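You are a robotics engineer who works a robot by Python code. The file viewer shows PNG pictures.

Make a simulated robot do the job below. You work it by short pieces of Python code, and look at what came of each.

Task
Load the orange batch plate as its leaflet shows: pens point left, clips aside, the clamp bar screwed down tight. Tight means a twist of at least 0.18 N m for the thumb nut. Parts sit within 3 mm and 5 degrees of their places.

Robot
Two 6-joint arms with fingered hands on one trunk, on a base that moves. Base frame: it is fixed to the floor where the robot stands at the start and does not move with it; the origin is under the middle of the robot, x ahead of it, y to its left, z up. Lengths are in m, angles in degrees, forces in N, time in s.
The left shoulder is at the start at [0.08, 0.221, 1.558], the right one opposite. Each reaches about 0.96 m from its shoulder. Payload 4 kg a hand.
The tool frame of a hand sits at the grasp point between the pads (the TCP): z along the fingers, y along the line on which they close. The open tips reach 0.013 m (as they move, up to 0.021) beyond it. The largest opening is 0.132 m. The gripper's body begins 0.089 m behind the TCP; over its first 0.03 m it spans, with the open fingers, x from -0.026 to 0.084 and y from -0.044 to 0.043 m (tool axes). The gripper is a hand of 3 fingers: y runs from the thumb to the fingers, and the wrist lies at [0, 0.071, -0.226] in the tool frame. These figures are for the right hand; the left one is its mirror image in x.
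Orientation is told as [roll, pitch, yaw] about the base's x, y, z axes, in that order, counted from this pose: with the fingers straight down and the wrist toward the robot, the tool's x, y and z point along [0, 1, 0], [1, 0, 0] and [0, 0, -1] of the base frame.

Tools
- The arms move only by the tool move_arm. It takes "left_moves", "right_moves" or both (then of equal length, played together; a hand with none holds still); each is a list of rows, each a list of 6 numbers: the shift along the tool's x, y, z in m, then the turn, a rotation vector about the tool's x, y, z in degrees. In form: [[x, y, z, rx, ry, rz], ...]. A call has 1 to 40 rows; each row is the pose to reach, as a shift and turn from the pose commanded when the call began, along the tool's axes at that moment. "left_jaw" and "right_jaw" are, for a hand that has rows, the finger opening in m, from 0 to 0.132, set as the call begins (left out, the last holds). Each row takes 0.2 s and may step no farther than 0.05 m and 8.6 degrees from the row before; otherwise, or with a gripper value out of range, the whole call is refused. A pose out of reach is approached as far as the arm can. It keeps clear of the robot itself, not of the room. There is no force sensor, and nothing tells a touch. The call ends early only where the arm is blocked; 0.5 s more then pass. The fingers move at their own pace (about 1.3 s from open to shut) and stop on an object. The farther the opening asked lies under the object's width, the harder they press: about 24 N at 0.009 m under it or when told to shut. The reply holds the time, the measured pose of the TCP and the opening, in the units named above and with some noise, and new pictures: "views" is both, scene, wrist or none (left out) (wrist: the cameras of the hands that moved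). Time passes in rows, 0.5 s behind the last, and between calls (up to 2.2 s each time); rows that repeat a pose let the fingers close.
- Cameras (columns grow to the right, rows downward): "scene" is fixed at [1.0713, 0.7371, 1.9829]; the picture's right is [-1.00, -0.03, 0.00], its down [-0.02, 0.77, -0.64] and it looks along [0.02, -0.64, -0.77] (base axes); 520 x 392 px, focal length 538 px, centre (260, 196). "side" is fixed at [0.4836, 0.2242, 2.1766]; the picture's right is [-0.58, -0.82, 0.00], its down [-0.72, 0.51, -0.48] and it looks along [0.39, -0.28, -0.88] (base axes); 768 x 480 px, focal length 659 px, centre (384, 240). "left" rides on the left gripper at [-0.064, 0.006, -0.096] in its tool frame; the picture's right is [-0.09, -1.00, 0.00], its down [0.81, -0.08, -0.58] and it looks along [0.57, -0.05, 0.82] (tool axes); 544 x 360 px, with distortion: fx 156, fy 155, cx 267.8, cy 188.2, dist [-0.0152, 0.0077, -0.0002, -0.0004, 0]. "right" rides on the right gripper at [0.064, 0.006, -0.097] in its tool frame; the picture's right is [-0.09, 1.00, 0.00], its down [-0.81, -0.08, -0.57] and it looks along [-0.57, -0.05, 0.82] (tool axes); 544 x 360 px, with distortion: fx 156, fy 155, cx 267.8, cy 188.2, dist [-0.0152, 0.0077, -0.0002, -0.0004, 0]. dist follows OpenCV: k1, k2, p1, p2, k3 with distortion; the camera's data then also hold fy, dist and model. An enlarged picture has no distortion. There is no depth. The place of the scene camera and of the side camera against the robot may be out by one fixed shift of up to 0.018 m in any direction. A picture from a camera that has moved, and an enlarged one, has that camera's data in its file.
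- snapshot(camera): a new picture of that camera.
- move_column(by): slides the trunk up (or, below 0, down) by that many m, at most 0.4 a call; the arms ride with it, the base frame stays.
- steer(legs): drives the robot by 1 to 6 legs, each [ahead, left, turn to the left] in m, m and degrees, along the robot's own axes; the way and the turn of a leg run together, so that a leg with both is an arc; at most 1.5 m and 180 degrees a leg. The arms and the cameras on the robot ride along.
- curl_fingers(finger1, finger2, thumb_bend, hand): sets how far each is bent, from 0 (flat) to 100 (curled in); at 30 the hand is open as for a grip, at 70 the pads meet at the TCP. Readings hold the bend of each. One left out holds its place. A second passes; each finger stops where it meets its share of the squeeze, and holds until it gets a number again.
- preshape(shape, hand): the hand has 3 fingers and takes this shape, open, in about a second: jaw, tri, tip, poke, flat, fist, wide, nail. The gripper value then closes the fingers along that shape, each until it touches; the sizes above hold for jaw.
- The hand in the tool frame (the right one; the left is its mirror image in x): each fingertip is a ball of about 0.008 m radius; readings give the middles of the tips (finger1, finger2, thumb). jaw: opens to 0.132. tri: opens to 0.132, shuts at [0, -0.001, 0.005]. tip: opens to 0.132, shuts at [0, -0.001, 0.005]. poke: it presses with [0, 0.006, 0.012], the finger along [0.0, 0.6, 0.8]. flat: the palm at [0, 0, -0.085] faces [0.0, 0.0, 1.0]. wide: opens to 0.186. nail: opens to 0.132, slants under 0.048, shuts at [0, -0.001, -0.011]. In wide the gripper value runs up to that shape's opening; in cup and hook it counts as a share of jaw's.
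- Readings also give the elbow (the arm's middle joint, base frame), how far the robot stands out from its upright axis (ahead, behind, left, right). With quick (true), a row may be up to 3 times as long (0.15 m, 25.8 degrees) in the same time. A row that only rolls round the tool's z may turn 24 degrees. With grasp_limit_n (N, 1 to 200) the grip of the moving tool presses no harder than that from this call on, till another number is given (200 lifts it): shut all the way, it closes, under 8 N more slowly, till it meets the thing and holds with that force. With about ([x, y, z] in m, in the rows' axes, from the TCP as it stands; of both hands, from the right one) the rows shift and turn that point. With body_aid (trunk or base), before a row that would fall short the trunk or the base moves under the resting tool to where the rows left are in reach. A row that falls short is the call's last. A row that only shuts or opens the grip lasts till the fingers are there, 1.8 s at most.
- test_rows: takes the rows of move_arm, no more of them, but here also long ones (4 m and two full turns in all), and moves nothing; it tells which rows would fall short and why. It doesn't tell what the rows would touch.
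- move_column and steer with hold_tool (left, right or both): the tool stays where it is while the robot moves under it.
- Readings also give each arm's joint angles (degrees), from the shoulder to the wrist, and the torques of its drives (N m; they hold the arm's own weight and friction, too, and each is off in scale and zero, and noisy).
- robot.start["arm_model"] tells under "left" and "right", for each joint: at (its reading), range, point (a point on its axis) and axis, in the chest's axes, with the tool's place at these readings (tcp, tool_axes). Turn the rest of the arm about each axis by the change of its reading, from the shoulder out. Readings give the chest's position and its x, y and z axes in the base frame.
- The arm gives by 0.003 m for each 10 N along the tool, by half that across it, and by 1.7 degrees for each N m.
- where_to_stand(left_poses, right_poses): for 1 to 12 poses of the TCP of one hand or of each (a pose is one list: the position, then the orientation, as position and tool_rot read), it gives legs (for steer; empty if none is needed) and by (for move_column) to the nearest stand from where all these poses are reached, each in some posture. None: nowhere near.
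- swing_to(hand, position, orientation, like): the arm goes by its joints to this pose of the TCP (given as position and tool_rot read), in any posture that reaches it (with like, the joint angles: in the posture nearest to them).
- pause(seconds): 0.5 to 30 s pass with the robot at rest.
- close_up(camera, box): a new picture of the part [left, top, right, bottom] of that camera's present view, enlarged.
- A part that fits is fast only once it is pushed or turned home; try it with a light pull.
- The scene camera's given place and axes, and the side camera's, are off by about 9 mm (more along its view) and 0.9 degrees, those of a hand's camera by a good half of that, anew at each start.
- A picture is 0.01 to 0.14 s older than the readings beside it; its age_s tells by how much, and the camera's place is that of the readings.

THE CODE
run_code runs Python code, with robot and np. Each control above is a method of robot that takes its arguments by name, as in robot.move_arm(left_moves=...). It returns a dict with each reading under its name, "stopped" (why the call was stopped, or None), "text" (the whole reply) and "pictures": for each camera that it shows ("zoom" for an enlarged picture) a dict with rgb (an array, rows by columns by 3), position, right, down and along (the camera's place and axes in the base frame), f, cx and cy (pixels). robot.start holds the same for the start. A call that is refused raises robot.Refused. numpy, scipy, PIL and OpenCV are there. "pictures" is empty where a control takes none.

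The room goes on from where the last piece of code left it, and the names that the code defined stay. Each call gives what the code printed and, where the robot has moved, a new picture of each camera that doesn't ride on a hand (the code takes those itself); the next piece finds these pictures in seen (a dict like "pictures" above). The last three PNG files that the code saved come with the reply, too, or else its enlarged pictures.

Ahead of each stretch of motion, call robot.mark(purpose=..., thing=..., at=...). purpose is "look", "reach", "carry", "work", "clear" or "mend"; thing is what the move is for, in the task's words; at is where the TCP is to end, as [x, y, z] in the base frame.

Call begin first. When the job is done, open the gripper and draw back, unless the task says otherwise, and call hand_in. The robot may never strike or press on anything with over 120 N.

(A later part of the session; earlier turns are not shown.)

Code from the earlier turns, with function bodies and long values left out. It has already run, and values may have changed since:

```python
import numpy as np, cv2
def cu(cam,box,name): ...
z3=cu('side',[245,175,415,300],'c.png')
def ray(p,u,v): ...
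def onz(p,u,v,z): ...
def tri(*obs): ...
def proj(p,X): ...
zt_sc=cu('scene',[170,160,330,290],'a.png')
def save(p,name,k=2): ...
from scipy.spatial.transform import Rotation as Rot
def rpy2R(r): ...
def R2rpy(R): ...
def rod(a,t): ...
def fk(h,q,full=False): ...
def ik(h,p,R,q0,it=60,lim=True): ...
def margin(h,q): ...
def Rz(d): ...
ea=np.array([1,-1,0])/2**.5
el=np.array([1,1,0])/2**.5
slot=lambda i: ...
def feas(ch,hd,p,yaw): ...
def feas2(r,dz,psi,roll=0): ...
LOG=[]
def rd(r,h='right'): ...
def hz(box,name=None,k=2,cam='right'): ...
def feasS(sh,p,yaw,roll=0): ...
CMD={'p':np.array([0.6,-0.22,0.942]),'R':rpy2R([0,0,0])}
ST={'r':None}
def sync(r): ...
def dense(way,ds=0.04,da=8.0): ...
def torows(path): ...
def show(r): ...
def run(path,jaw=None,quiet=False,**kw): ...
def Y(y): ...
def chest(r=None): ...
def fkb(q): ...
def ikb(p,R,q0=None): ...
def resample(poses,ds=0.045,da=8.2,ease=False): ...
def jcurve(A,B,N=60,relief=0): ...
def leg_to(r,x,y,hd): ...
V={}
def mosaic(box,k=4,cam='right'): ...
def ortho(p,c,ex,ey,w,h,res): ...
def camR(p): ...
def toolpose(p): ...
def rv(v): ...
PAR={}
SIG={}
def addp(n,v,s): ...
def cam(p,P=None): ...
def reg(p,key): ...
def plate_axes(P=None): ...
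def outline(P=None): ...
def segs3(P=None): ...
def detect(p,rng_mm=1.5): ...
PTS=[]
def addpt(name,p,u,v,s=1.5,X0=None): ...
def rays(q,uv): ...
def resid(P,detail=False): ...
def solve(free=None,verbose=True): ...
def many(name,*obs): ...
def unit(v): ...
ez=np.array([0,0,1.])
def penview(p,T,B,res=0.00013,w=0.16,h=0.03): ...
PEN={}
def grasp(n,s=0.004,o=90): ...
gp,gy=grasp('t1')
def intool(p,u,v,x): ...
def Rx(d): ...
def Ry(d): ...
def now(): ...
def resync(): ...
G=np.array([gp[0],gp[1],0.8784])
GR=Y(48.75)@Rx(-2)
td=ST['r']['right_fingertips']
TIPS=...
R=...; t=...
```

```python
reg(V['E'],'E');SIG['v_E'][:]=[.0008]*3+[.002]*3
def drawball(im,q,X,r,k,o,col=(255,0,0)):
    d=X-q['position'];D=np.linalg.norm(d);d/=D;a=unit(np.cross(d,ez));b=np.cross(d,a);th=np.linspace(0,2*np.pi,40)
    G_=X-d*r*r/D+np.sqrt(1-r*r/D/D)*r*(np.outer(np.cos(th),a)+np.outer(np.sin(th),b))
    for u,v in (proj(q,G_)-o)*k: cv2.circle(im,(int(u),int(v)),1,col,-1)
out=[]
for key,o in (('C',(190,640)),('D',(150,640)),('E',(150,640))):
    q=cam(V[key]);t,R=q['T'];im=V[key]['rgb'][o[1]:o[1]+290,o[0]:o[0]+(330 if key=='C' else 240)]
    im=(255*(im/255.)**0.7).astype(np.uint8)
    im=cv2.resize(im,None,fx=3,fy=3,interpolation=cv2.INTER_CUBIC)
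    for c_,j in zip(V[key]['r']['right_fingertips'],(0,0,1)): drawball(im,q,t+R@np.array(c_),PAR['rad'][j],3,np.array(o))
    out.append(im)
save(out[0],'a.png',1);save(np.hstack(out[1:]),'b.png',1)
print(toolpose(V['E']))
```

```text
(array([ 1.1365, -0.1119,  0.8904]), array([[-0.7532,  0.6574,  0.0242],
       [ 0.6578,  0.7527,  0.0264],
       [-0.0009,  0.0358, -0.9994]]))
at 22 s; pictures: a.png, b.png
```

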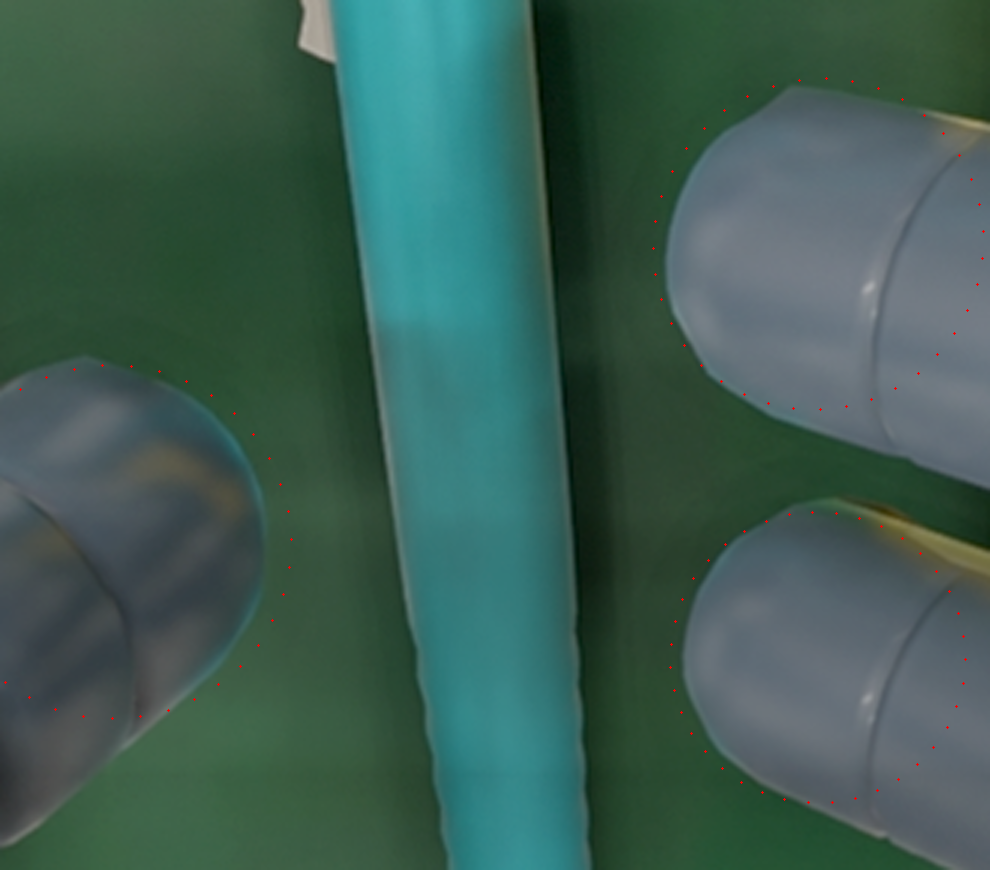

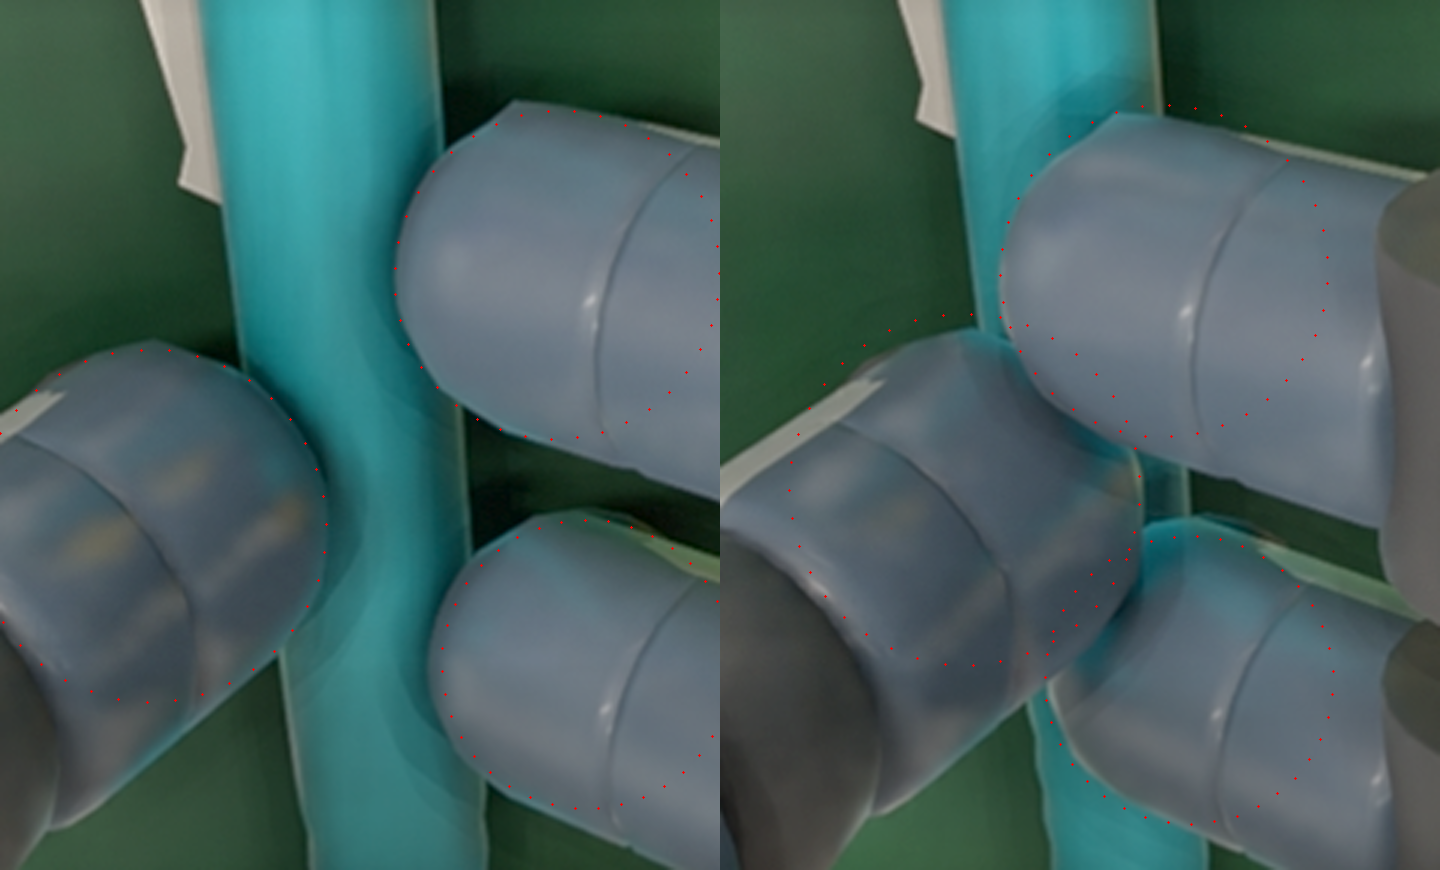

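```python
PTS[:]=[x for x in PTS if not (x[1] is V['D'] and x[0].startswith('t1'))]
many('t1tip',(V['E'],297,1036,1));many('t1bt',(V['E'],218,197,1))
many('w2clip',(V['C'],148,727,1),(V['D'],54,782,1),(V['E'],67,756,1),(V['B'],555,694,1))
many('t1clip',(V['C'],289,655,1),(V['E'],216,678,1),(V['B'],640,647,1))
SD=solve()
for key in 'CDE':
    q=cam(V[key]);t,R=q['T']
    a,b=R.T@(PAR['X_t1tip']-t),R.T@(PAR['X_t1bt']-t);print(key,t,a,b,fk('right',V[key]['r']['right_joint angles'])[0],V[key]['r']['right_position'])
q=cam(V['D']);print('D predicted',proj(q,PAR['X_t1tip']),proj(q,PAR['X_t1bt']),proj(q,PAR['X_t1clip']),'seen (297,1073),(208,170),(210,701)')
print(PAR['X_t1clip'],PAR['X_w2clip'])
many('feltA',(V['B'],370,940,1))
for key,uvs in (('B',[(370,940),(700,929),(1080,914)]),('C',[(5,1059),(337,1052),(670,1045)]),('D',[(5,1127),(275,1116),(545,1105)]),('E',[(5,1091),(275,1081),(545,1070)])):
    q=cam(V[key]);print(key,[[round(float(onz(q,u,v,z)@ea),4) for u,v in uvs] for z in (0.860,0.865)],[round(float(onz(q,u,v,.865)@el),3) for u,v in uvs])
print([ (k,V[k]['f'],V[k]['cx'],V[k]['cy']) for k in ('A','B','C','D','Af1','Af2','A2','Bp')])
```

```text
mount [-3.3  -2.24 -0.88 -2.35  2.86  0.84] sd [0.3  0.31 0.38 1.64 2.29 1.89]
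side [-1.06 -3.95  8.15 -1.76  8.94 11.4 ] sd 
scene [ 0.38  0.4   2.61 13.01 -7.59 -4.52] sd 
left [ 0.  0.  0.  0.  0. -0.] sd 
plate [ 812.49 -404.84  884.16 -622.28] sd [0.96 1.25 0.73 1.86]
shape [ 33.94 -73.32   2.86 -60.47   6.   -45.67   6.79 -18.51   7.11  10.58  58.2   62.48   4.37  72.94  25.74] sd 
rad [7.81 8.99] sd 
v_S [ 0.35 -0.38  0.01  0.15  0.27 -0.67] sd 
v_H [-0.  0. -0.  0. -0.  0.] sd 
v_A [-0.28  0.28  0.15  1.43  0.67 -0.54] sd 
v_B [ 0.04  0.09  0.51 -0.87  0.17  0.13] sd 
v_C [ 0.07 -0.59 -0.07 -0.29 -0.11 -0.16] sd 
v_D [ 0.16  0.38 -0.76  0.43  0.18  0.38] sd 
v_E [-0.34  0.19  0.09  0.06  0.03  0.27] sd 
{'e0A': 0.1, 'e1B': 0.1, 'e2S': 0.2, 'e3side': 0.1, 'e4side': 0.1, 'e5scene': 0.1, 'e6scene': 0.1, 'p28_t2tip_A': 2.6, 't0': 1.2, 't1': 1.2, 't2': 0.4, 't3': 0.3, 't4': 0.9, 't5': 0.4, 't6': 1.5, 't7': 1.4, 't8': 1.9, 't9': 0.7, 't10': 1.1, 't11': 0.4}
C [ 1.1378 -0.1118  0.8984] [-0.0658  0.0003  0.0265] [ 0.0743 -0.0003  0.0277] [ 0.5039 -0.1436 -0.646 ] [1.1377, -0.1116, 0.8978]
D [ 1.1365 -0.1115  0.8805] [-0.0669  0.0002  0.0088] [0.0732 0.0004 0.0095] [ 0.5038 -0.1447 -0.665 ] [1.1378, -0.1118, 0.8799]
E [ 1.1361 -0.1117  0.8905] [-0.067   0.0001  0.0186] [0.073  0.0006 0.0196] [ 0.5026 -0.1444 -0.6538] [1.1364, -0.1115, 0.8907]
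D predicted [ 299.9666 1071.3362] [210.9482 181.702 ] [211.7364 701.986 ] seen (297,1073),(208,170),(210,701)
[ 1.1216 -0.1081  0.8654] [ 1.1116 -0.1361  0.8657]
B [[0.9752, 0.9756, 0.9749], [0.9718, 0.9722, 0.9715]] [0.609, 0.733, 0.874]
C [[0.9778, 0.978, 0.9783], [0.972, 0.9723, 0.9725]] [0.637, 0.721, 0.804]
D [[0.9789, 0.9796, 0.9803], [0.9722, 0.9729, 0.9736]] [0.662, 0.724, 0.788]
E [[0.9775, 0.9785, 0.9791], [0.9714, 0.9723, 0.9729]] [0.659, 0.725, 0.791]
[('A', 766.0, 758.1816278461135, 861.2118677297085), ('B', 768.7, 662.0758178487307, 938.0999999999999), ('C', 765.1, 338.09771002355404, 860.2), ('D', 765.1, 264.3874508776526, 860.2), ('Af1', 917.9, -454.4, 347.3), ('Af2', 919.2, 819.3, 197.9), ('A2', 604.6, -523.9, 541.3), ('Bp', 613.1, 1048.1, 311.2)]
at 22 s; pictures: none, as the robot has not moved
```

```python
_,FE=now()
robot.mark(purpose='mend',thing='teal pen',at=[float(G[0]),float(G[1]),0.876])
G2=np.array([G[0],G[1],0.8755])
r=run([(CMD['p'],GR)],jaw=0.018,quiet=True)
r=run(dense([(G2+[0,0,0.006],GR,0.005),(G2,GR,0.002)]))
(t,R),FF=now();print(t,R2rpy(R),fk('right',r['right_joint angles'])[0])
V['F']=reg(mosaic([215,15,325,260],k=5),'F');save(np.hstack([V['D']['rgb'],V['F']['rgb']]),'b.png',1)
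```

```text
t 24.5 stop None pos [1.1363, -0.1126, 0.8779] rot [-0.1, -1.6, 48.7] w 0.018 
  q [-18.6, 11.4, 0.0, 71.4, -37.0, -93.0, -73.9] tau [-0.99, 11.32, -0.26, 6.07, 0.3, 0.01, -0.06] chest [0.8819, 0.349, 1.5478] 
  tips [[0.013, 0.0171, 0.0049], [-0.0122, 0.0167, 0.0048], [0.0002, -0.0165, 0.0034]] [65.0, 65.0, 64.0]
  err mm [-1.0303 -0.9906  2.4   ] deg [-0.3666  0.1888 -0.0531]
[ 1.1372 -0.1116  0.8787] [-0.1569 -1.7239 48.8103] [ 0.5053 -0.1436 -0.6665]
at 25 s; pictures: scene, side, b.png
```

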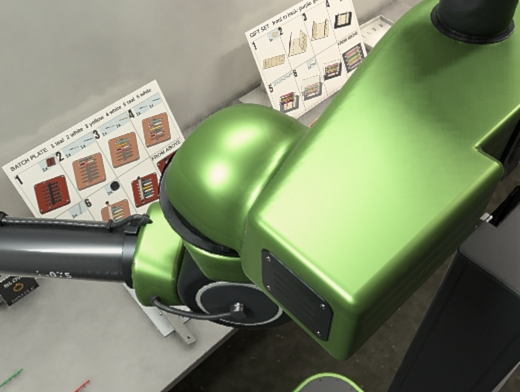

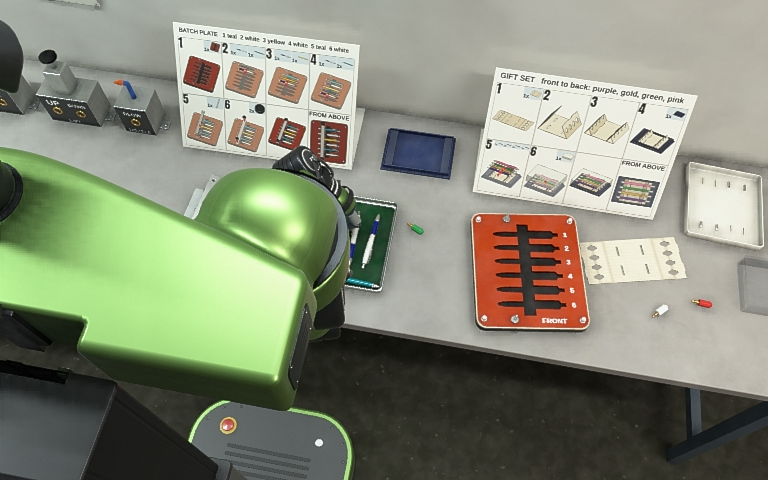

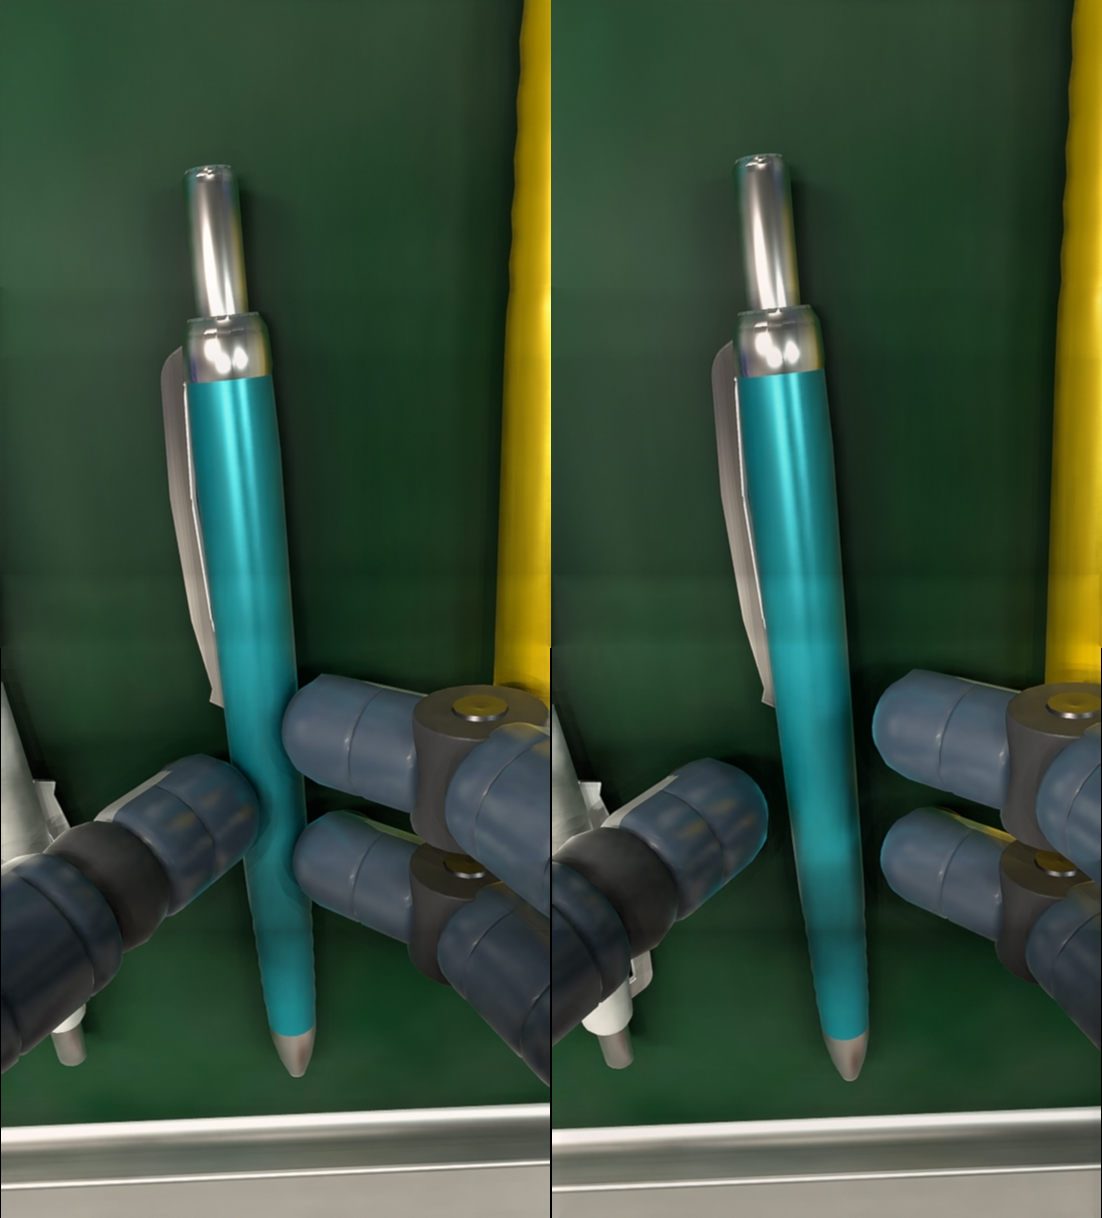

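```python
r=run([(G2,GR)],jaw=0.008,grasp_limit_n=5)
V['G']=reg(mosaic([215,15,325,260],k=5),'G')
robot.mark(purpose='carry',thing='teal pen',at=[0.8815,-0.4545,0.898])
r=run(dense([(G2+[0,0,0.012],GR,0.003)]))
V['G2']=reg(mosaic([215,15,325,260],k=5),'G2');save(np.hstack([V['G']['rgb'],V['G2']['rgb']]),'b.png',1)
```

```text
t 25.4 stop None pos [1.1384, -0.1136, 0.8772] rot [-0.1, -1.7, 48.7] w 0.0131 
  q [-18.6, 11.3, 0.0, 71.3, -36.9, -92.9, -73.8] tau [-0.52, 11.09, -0.13, 6.59, 0.33, -0.12, -0.16] chest [0.8823, 0.3485, 1.5476] 
  tips [[0.0116, 0.0111, 0.0043], [-0.0119, 0.011, 0.0043], [0.0005, -0.0138, 0.0017]] [68.0, 68.0, 66.0]
  err mm [ 1.0697 -1.9906  1.7   ] deg [-0.2914  0.1228 -0.0532]
t 26.9 stop None pos [1.1371, -0.1116, 0.889] rot [0.1, -1.8, 48.8] w 0.0069 
  q [-18.5, 10.8, 0.0, 74.0, -36.8, -94.6, -75.2] tau [-0.15, 12.4, -0.12, 8.45, -0.3, -0.39, -0.17] chest [0.8831, 0.3473, 1.5474] 
  tips [[0.0117, 0.0126, 0.0059], [-0.0124, 0.0116, 0.0052], [-0.0002, -0.0131, 0.0043]] [67.0, 67.0, 68.0]
  err mm [-0.2303  0.0094  1.5   ] deg [-0.0846  0.207   0.0533]
at 27 s; pictures: scene, side, b.png
```

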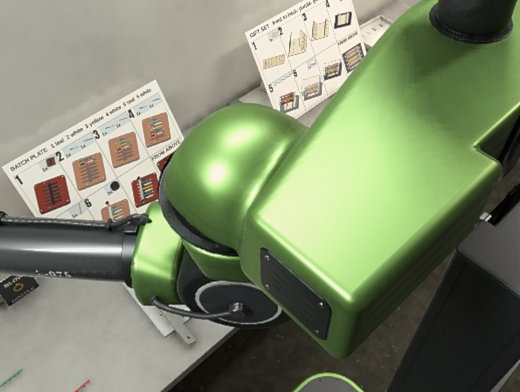

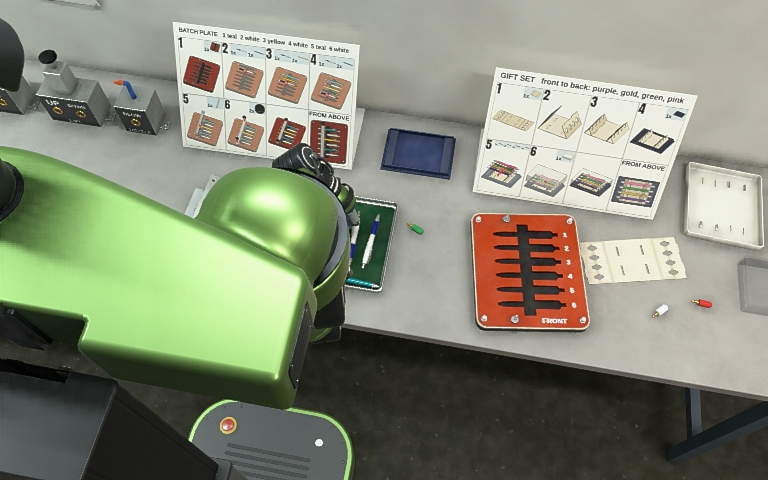

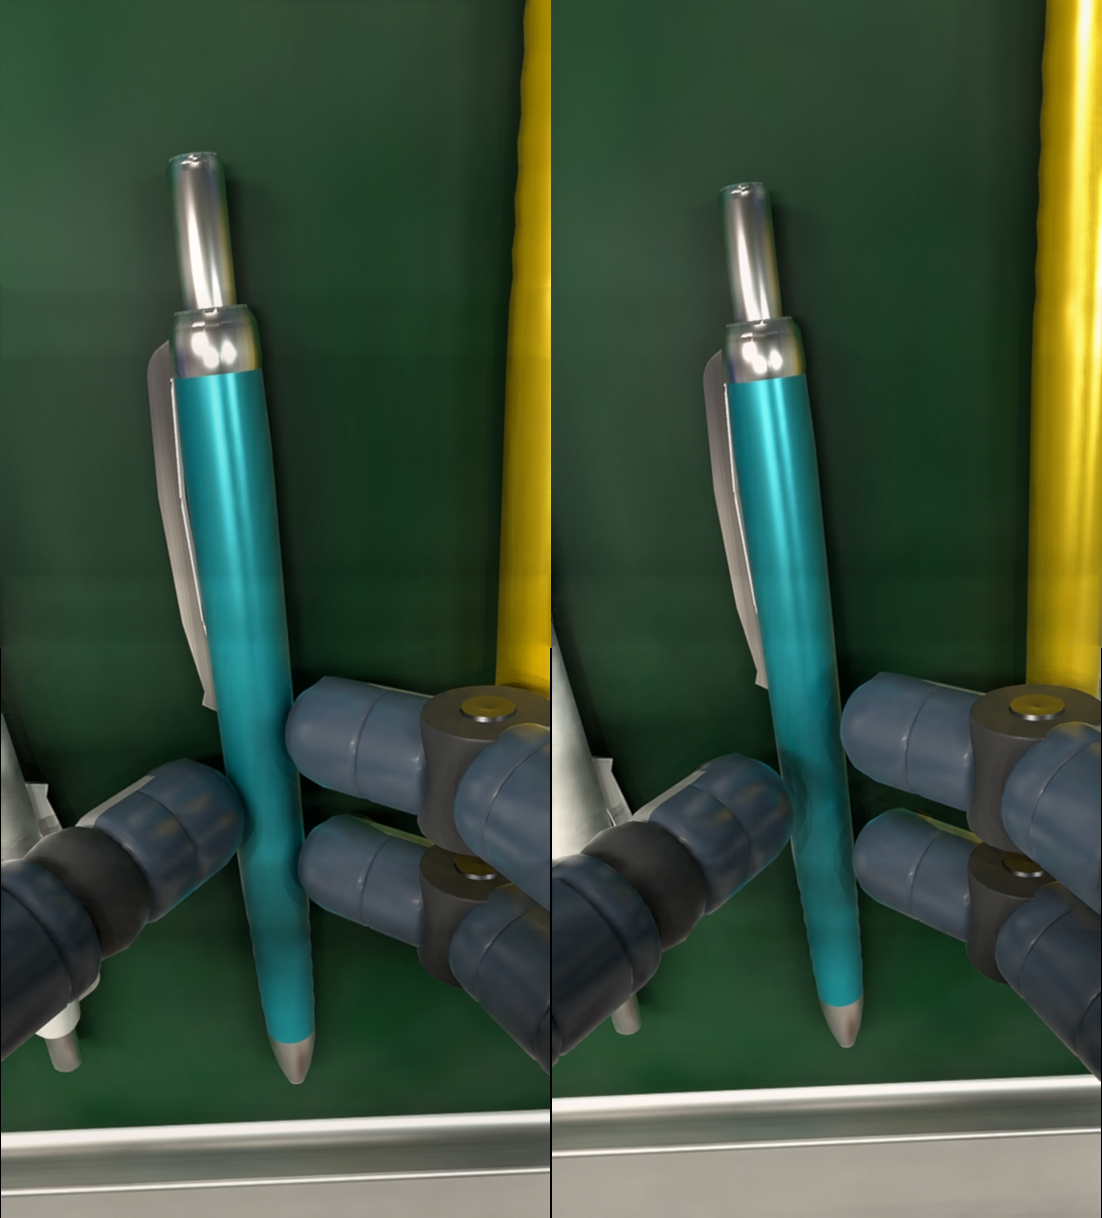

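```python
q=cam(reg(V['G2'],'G2'));SIG['v_G2'][:]=[.0008]*3+[.002]*3
T_,B_=onz(q,296,1044,0.8712),onz(q,193,187,0.8712)
print(T_,B_,np.linalg.norm(T_-B_),np.degrees(np.arctan2(*(T_-B_)[[1,0]])))
PEN['t1']=dict(c=(T_+B_)/2,d=unit(T_-B_));gp,gy=grasp('t1');print(gp,gy)
G3=np.array([gp[0],gp[1],0.8762]);GR=Y(gy)@Rx(-2)
robot.mark(purpose='mend',thing='teal pen',at=[float(x) for x in G3])
r=run(dense([(G3+[0,0,0.009],GR,0.0012),(G3,GR,0.003)]),jaw=0.016,quiet=True)
r=run([(G3,GR)],jaw=0.0,grasp_limit_n=4)
Hs=reg(mosaic([215,15,325,260],k=5),'G3')
robot.mark(purpose='carry',thing='teal pen',at=[0.8815,-0.4545,0.898])
r=run(dense([(G3+[0,0,0.010],GR,0.005)]))
Hs2=reg(mosaic([215,15,325,260],k=5),'G4');save(np.hstack([Hs['rgb'],Hs2['rgb']]),'b.png',1)
```

```text
[ 1.1873 -0.1565  0.8712] [ 1.0795 -0.0642  0.8712] 0.1419109771914094 -40.57108593752976
[ 1.1365 -0.1129  0.8779] 49.428914062470234
t 29.5 stop None pos [1.1356, -0.1129, 0.878] rot [-0.2, -1.9, 49.6] w 0.0059 
  q [-18.1, 10.7, 0.0, 72.4, -37.0, -92.5, -75.1] tau [-0.32, 11.71, -0.21, 6.96, 0.02, -0.1, -0.11] chest [0.8829, 0.3476, 1.5474] 
  tips [[0.0121, 0.0113, 0.0056], [-0.0119, 0.0108, 0.0059], [0.001, -0.0129, 0.0045]] [68.0, 68.0, 67.0]
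  err mm [-0.8538  0.049   1.8   ] deg [-0.2058 -0.0871  0.1643]
t 30.6 stop None pos [1.1367, -0.114, 0.8879] rot [-0.1, -2.0, 49.5] w 0.0 
  q [-18.1, 10.5, 0.0, 74.3, -36.9, -93.8, -76.1] tau [-0.2, 13.37, -0.2, 8.07, -0.33, -0.3, -0.14] chest [0.883, 0.3473, 1.5474] 
  tips [[0.0127, 0.006, 0.0051], [-0.0114, 0.0054, 0.0049], [0.0, -0.0083, 0.0041]] [71.0, 71.0, 71.0]
  err mm [ 0.2462 -1.051   1.7   ] deg [-0.065  -0.076   0.0676]
at 31 s; pictures: scene, side, b.png
```

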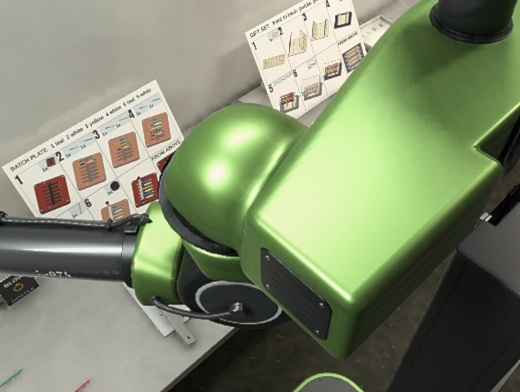

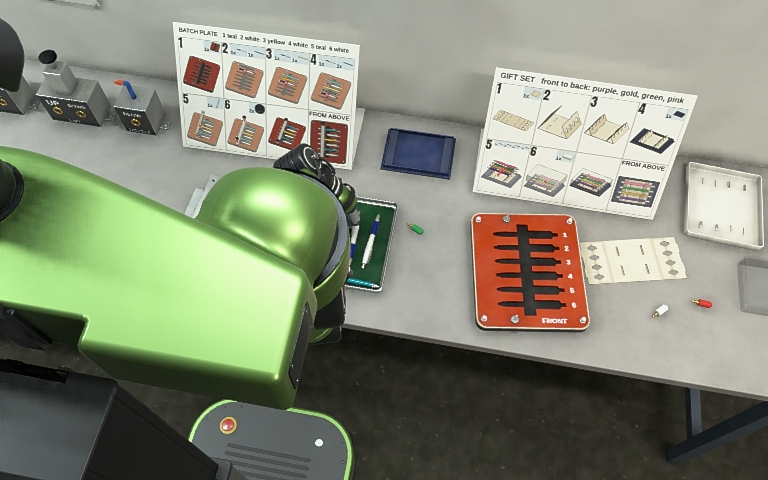

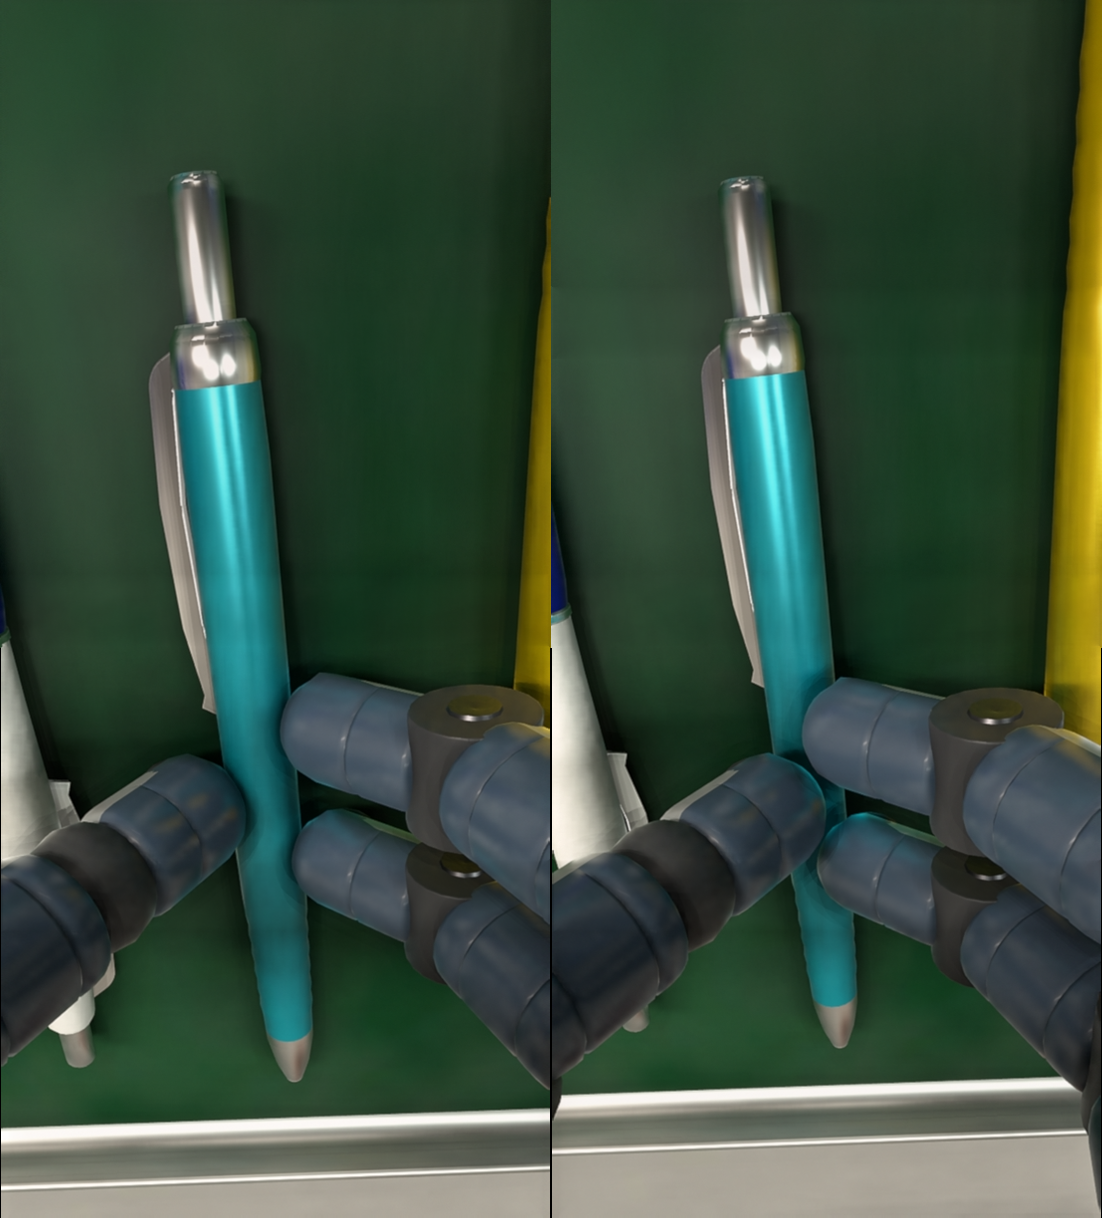

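```python
qB=cam(V['B']);qF=cam(reg(V['F'],'F'));qs=cam(z3);qc=cam(zt_sc)
def al(X): return np.array([X@ea,X@el,X[2]])
for z in (0.870,0.875,0.880):
    print(z,'far rim highlight B',al(onz(qB,700,959,z)),'F',al(onz(qF,275,1179,z)),'C',al(onz(cam(V['C']),337,1104,z)))
for nm,a,b in (('corner NL',(97,368),(215,367)),('corner FL',(195,41),(43,200)),('corner FR',(644,110),(277,30)),('corner NR',(577,448),(456,170))):
    print(nm,al(tri((qs,*a),(qc,*b))[0]))
c0=0.85*ea+0.73*el
o1=ortho(qB,c0+[0,0,0.865],-el,ea,0.34,0.28,0.0004);o2=ortho(qs,c0+[0,0,0.865],-el,ea,0.34,0.28,0.0004)
for o in (o1,o2):
    for l in np.arange(0.57,0.90,0.02):
        x=int((0.90-l)/0.0004);cv2.line(o,(x,0),(x,8),(255,0,0),1);cv2.putText(o,'%d'%round(l*100),(x-8,20),0,0.4,(255,0,0))
    for a in np.arange(0.72,0.99,0.02):
        y=int((0.99-a)/0.0004);cv2.line(o,(0,y),(8,y),(255,0,0),1);cv2.putText(o,'%d'%round(a*100),(10,y+4),0,0.4,(255,0,0))
save(np.hstack([o1,o2]),'a.png',1);print(al(qB['position']))
```

```text
0.87 far rim highlight B [0.9824 0.7328 0.87  ] F [0.988  0.7242 0.87  ] C [0.9862 0.7209 0.87  ]
0.875 far rim highlight B [0.9787 0.7327 0.875 ] F [0.9801 0.7242 0.875 ] C [0.9797 0.7211 0.875 ]
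0.88 far rim highlight B [0.975  0.7325 0.88  ] F [0.9722 0.7241 0.88  ] C [0.9731 0.7213 0.88  ]
corner NL [0.754  0.8794 0.8694]
corner FL [0.9751 0.878  0.8747]
corner FR [0.9808 0.5996 0.8692]
corner NR [0.7552 0.5994 0.8679]
[0.8097 0.7254 1.1027]
at 31 s; pictures: a.png
```

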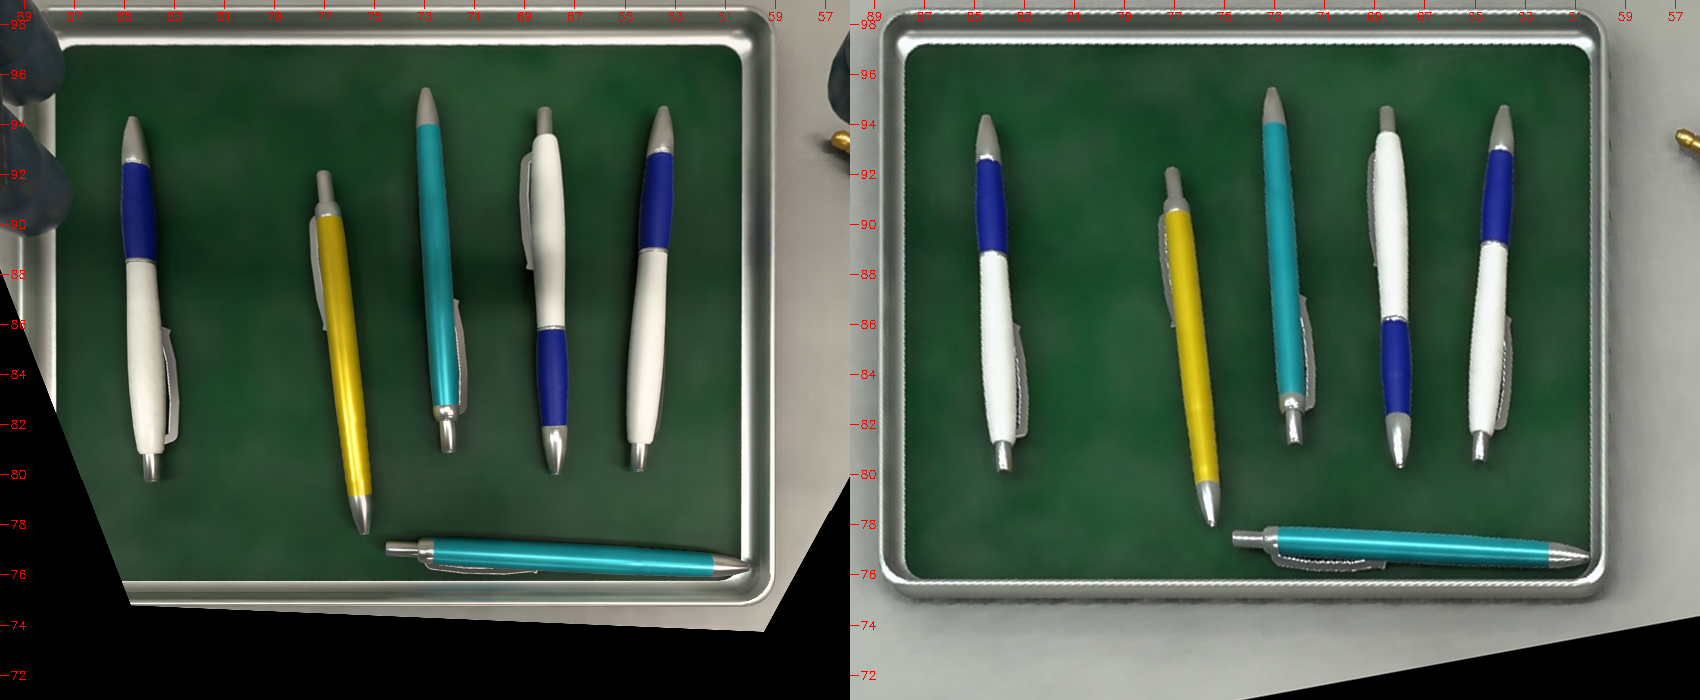

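```python
yc,yd=PEN['y']['c'],PEN['y']['d'];n_=np.cross(yd,ez);print(n_,np.degrees(np.arctan2(n_[1],n_[0])))
NR=Y(51.5)@Rx(9);f_=np.array([0,0.074,0.005])
def at_f(off,z): 
    X=yc+n_*off;X[2]=z;return X-NR@f_
robot.mark(purpose='mend',thing='yellow pen (make room beside the teal pen)',at=[float(x) for x in at_f(0.0055,0.875)])
up=CMD['p']+[0,0,0.016]
path=dense([(up,GR,0.016),(at_f(-0.020,0.903),NR,0.03)])
print(robot.test_rows(right_moves=torows(path))['text'])
r=run(path)
r=robot.preshape(shape='nail',hand='right');ST['r']=r;show(r)
p=robot.snapshot(camera='right')['pictures']['right'];save(p,'a.png');print(toolpose(p)[0],CMD['p'])
```

```text
[ 0.6231  0.7822 -0.    ] 51.458368928912726
every row is in reach
right fingertips at the last pose, as now bent (base frame): [[1.074, -0.122, 0.914], [1.092, -0.137, 0.914], [1.074, -0.14, 0.917]]
t 32.0 stop None pos [1.0779, -0.1334, 0.9205] rot [-0.3, 8.9, 51.6] w 0.0 
  q [-17.9, 4.1, 0.0, 85.2, -48.4, -97.5, -81.9] tau [-0.64, 10.36, -0.28, 8.18, -0.56, -0.34, -0.18] chest [0.8826, 0.3474, 1.5474] 
  tips [[0.0117, 0.0029, 0.0051], [-0.0123, 0.0024, 0.0048], [-0.0004, -0.0063, 0.0034]] [72.0, 72.0, 70.0]
  err mm [-1.7846 -0.5583  0.9854] deg [-0.106  -0.2943  0.1467]
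t 33.0 stop None pos [1.0784, -0.1335, 0.92] rot [-0.2, 9.0, 51.7] w 0.1303 
  q [-18.0, 4.1, 0.0, 85.0, -48.4, -97.5, -81.8] tau [-0.11, 10.81, -0.12, 8.29, -0.5, -0.27, -0.19] chest [0.8829, 0.3474, 1.5474] 
  tips [[0.0111, 0.0647, 0.008], [-0.0121, 0.0653, 0.009], [0.0008, -0.0685, 0.007]] [35.0, 35.0, 31.0]
[ 1.0794 -0.1328  0.9217] [ 1.0797 -0.1328  0.9195]
at 33 s; pictures: scene, side, a.png
```

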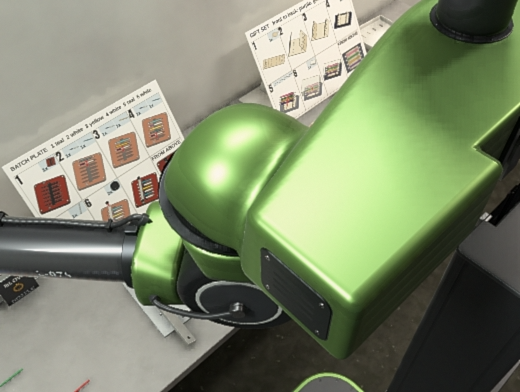

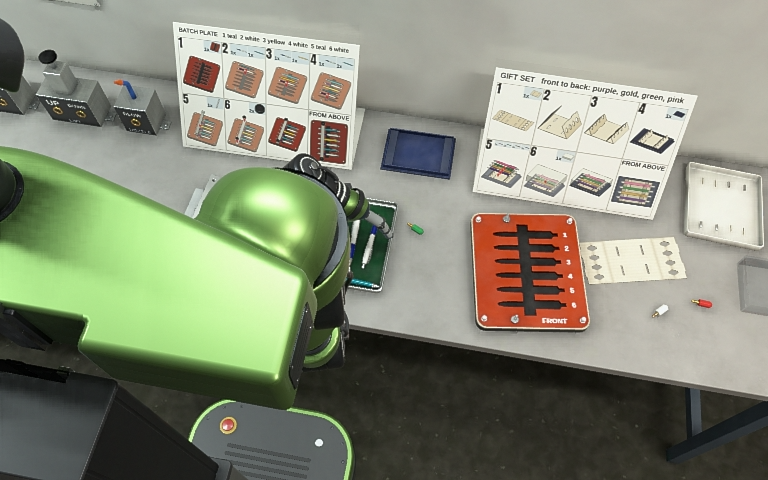

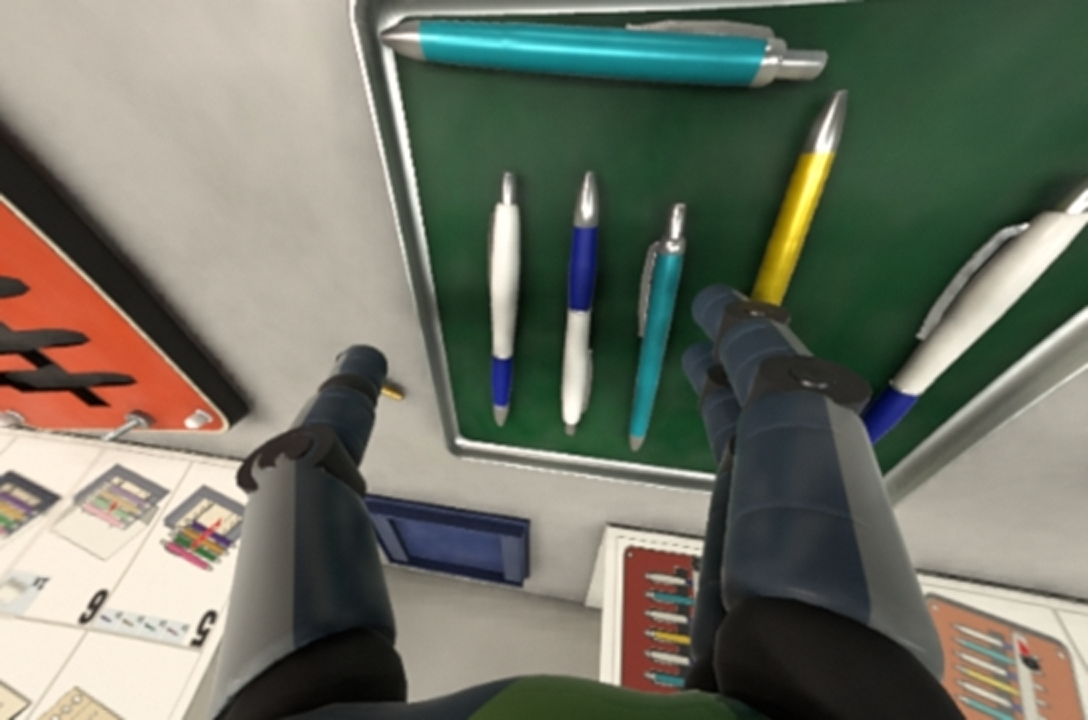

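```python
r=run(dense([(at_f(-0.020,0.890),NR,0.007),(at_f(-0.020,0.8738),NR,0.008),(at_f(0.0065,0.8738),NR,0.006),(at_f(0.003,0.882),NR,0.01),(at_f(0.0,0.903),NR,0.02)]))
p=robot.snapshot(camera='right')['pictures']['right'];save(p,'a.png',1.5)
gp,gy=grasp('t1',s=0.005);gp[2]=0.867
robot.mark(purpose='reach',thing='teal pen',at=[float(x) for x in gp])
GR=Y(gy)@Rx(-1)
r=run(dense([(np.r_[gp[:2],0.908],GR,0.012)]),jaw=0.018,grasp_limit_n=200)
r=run(dense([(np.r_[gp[:2],0.885],GR,0.008)]))
V['I']=reg(mosaic([170,15,400,260],k=4),'I');save(V['I'],'b.png',1);SIG['v_I'][:]=[.0008]*3+[.002]*3
```

```text
t 36.1 stop None pos [1.0921, -0.1163, 0.9195] rot [-0.2, 9.0, 51.7] w 0.1303 
  q [-20.9, 4.8, 0.0, 84.0, -48.0, -99.4, -79.6] tau [0.24, 11.31, -0.15, 8.26, -0.53, -0.39, -0.19] chest [0.8828, 0.3475, 1.5474] 
  tips [[0.0116, 0.0748, 0.0053], [-0.0121, 0.0738, 0.0043], [-0.0004, -0.0748, 0.0037]] [30.0, 30.0, 31.0]
  err mm [-0.0463  0.8986 -0.0146] deg [-0.1227 -0.1548  0.2313]
t 37.6 stop None pos [1.1364, -0.1128, 0.91] rot [0.0, -0.8, 49.7] w 0.0398 
  q [-18.8, 10.2, 0.0, 78.0, -38.1, -97.1, -78.0] tau [0.19, 12.86, -0.21, 8.17, -0.24, -0.23, -0.1] chest [0.8832, 0.3473, 1.5474] 
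  tips [[0.0122, 0.0288, -0.0101], [-0.0115, 0.0282, -0.0098], [0.0006, -0.0302, -0.0108]] [62.0, 61.0, 48.0]
  err mm [-0.8134  0.7994  2.    ] deg [-0.1522  0.1297  0.2711]
t 38.8 stop None pos [1.137, -0.114, 0.8861] rot [0.0, -0.9, 49.7] w 0.0182 
  q [-18.8, 11.1, 0.0, 73.0, -37.9, -93.9, -75.4] tau [-0.39, 13.46, -0.08, 7.79, -0.31, -0.2, -0.1] chest [0.8831, 0.3472, 1.5474] 
  tips [[0.0117, 0.0164, -0.0109], [-0.0115, 0.017, -0.0103], [-0.0002, -0.0177, -0.0111]] [70.0, 70.0, 49.0]
  err mm [-0.2134 -0.4006  1.1   ] deg [-0.0761  0.0649  0.2711]
at 39 s; pictures: scene, side, a.png, b.png
```

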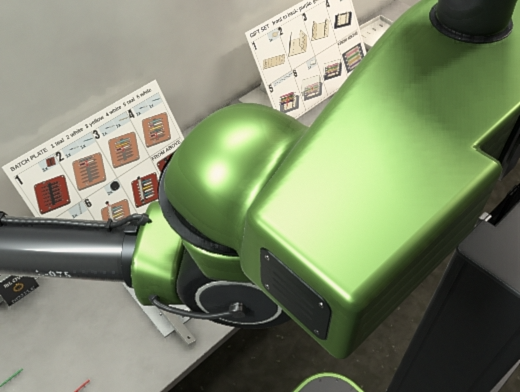

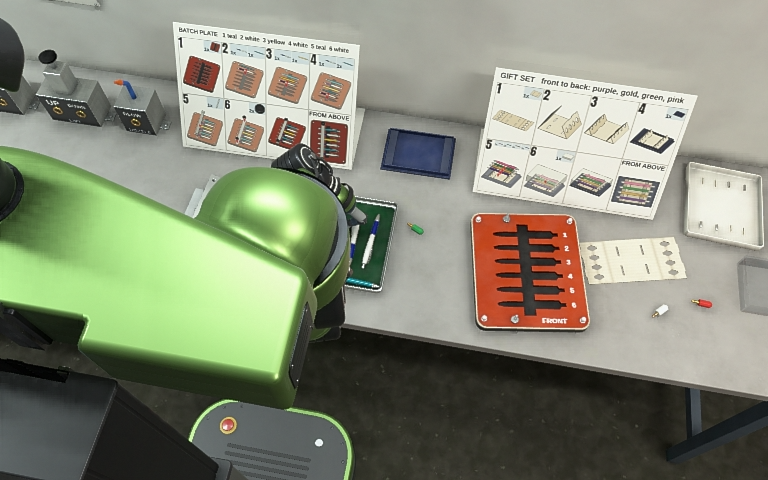

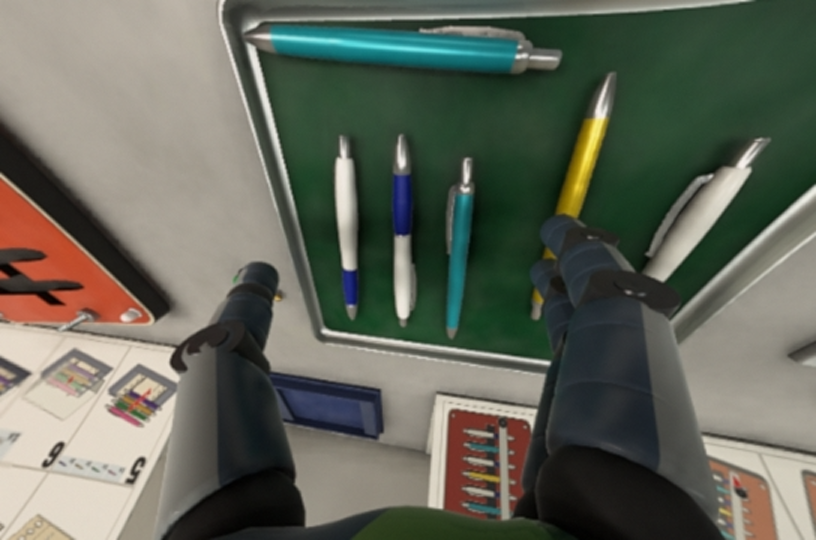

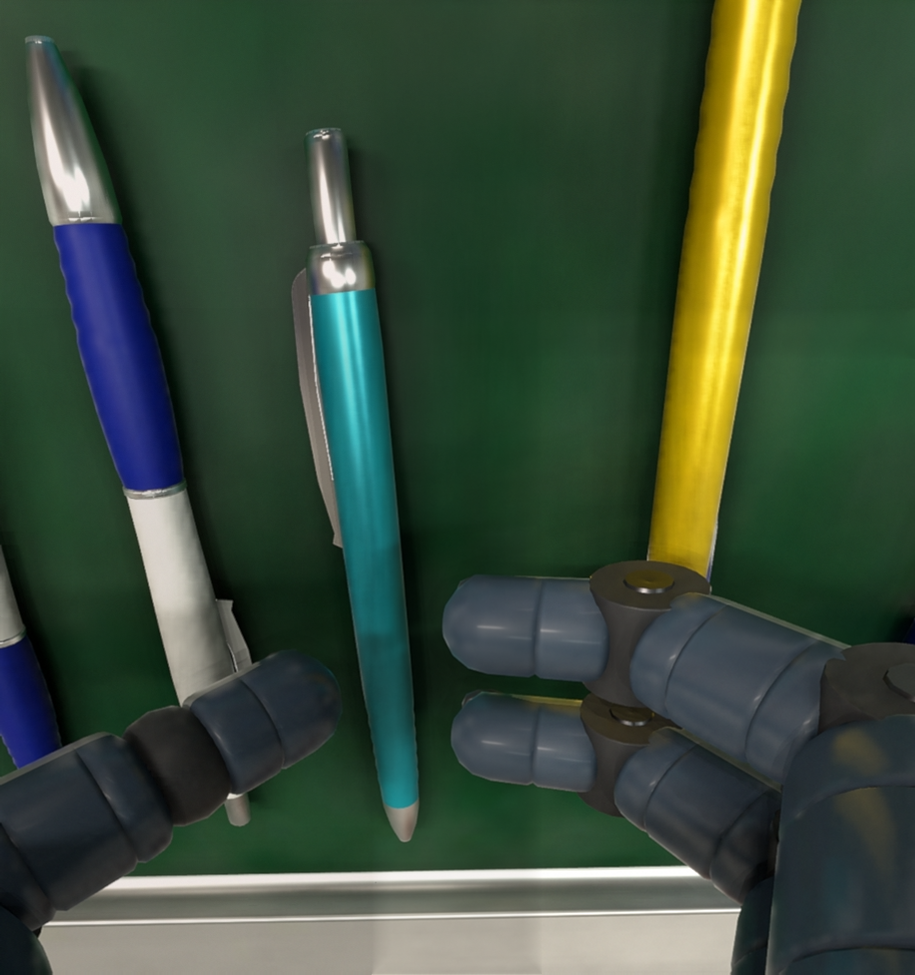

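```python
p=V['I'];q=cam(p);t,R=q['T']
def tl(u,v,z): return R.T@(onz(q,u,v,z)-t)*1e3
print('t',t,R2rpy(R))
print('t1',tl(324,132,0.8712),tl(404,837,0.8712),'y',tl(757,0,0.8706),tl(683,540,0.8706),'w2',tl(156,490,.8713),tl(238,820,.8713))
print('DIP',intool(p,649,581,0.0225)*1e3,intool(p,631,714,-0.0015)*1e3,'thumb DIP',intool(p,175,766,0)*1e3, 'tips',intool(p,493,626,0.012)*1e3,intool(p,290,703,0)*1e3)
```

```text
t [ 1.1369 -0.1136  0.8865] [ 0.0518 -0.9496 49.7428]
t1 [75.544  -2.7417 15.3663] [-66.2329  -3.1597  15.2312] y [82.9758 53.6754 16.9082] [10.963  57.2003 16.9016] w2 [ 30.5297 -40.3379  14.6025] [-54.7627 -45.5991  14.4382]
DIP [ 22.5     35.7757 -21.8629] [ -1.5     37.1994 -19.788 ] thumb DIP [  0.     -34.0624 -26.1227] tips [ 12.      16.5768 -12.0736] [ -0.     -18.0453 -11.8177]
at 39 s; pictures: none, as the robot has not moved
```

```python
GR=Y(gy)@Rx(-0.3)
G4=CMD['p']+R@np.array([0,-0.0025,0]);G4[2]=0.8607
r=run(dense([(G4+[0,0,0.016],GR,0.008),(G4+[0,0,0.004],GR,0.006),(G4,GR,0.002)]))
r=run([(G4,GR)],jaw=0.0,grasp_limit_n=5)
Hs=reg(mosaic([215,15,325,260],k=5),'J')
robot.mark(purpose='carry',thing='teal pen',at=[0.8815,-0.4545,0.884])
r=run(dense([(G4+[0,0,0.016],GR,0.008)]))
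Hs2=reg(mosaic([215,15,325,260],k=5),'J2');save(np.hstack([Hs['rgb'],Hs2['rgb']]),'b.png',1)
```

```text
t 40.3 stop None pos [1.1365, -0.1157, 0.8625] rot [-0.3, -0.3, 49.9] w 0.0178 
  q [-18.6, 12.0, 0.0, 67.7, -38.3, -90.2, -72.7] tau [0.27, 13.21, -0.28, 7.36, -0.4, -0.18, -0.08] chest [0.8831, 0.3474, 1.5475] 
  tips [[0.0125, 0.0172, -0.0097], [-0.0115, 0.017, -0.0103], [-0.0002, -0.0177, -0.0111]] [70.0, 70.0, 49.0]
  err mm [ 0.9019 -0.1929  1.8   ] deg [-0.1942 -0.2287  0.4695]
t 41.2 stop None pos [1.1364, -0.1159, 0.8624] rot [-0.3, -0.3, 49.9] w 0.0067 
  q [-18.6, 12.0, 0.0, 67.7, -38.3, -90.2, -72.7] tau [-0.02, 12.8, -0.52, 7.17, -0.11, -0.22, -0.13] chest [0.8831, 0.3475, 1.5474] 
  tips [[0.012, 0.0109, -0.0105], [-0.0125, 0.0114, -0.0117], [-0.0002, -0.0117, -0.0118]] [73.0, 73.0, 55.0]
  err mm [ 0.8019 -0.3929  1.7   ] deg [-0.1942 -0.2287  0.4695]
t 42.3 stop None pos [1.1348, -0.1156, 0.8776] rot [-0.3, -0.3, 49.9] w 0.0 
  q [-18.7, 11.1, 0.0, 71.5, -38.3, -92.5, -74.4] tau [-0.02, 12.46, -0.25, 8.03, -0.38, -0.41, -0.21] chest [0.8831, 0.3473, 1.5474] 
  tips [[0.0122, 0.0059, -0.0109], [-0.0119, 0.0072, -0.0106], [0.0005, -0.0072, -0.0122]] [75.0, 75.0, 60.0]
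  err mm [-0.7981 -0.0929  0.9   ] deg [-0.1942 -0.2287  0.4695]
at 42 s; pictures: scene, side, b.png
```

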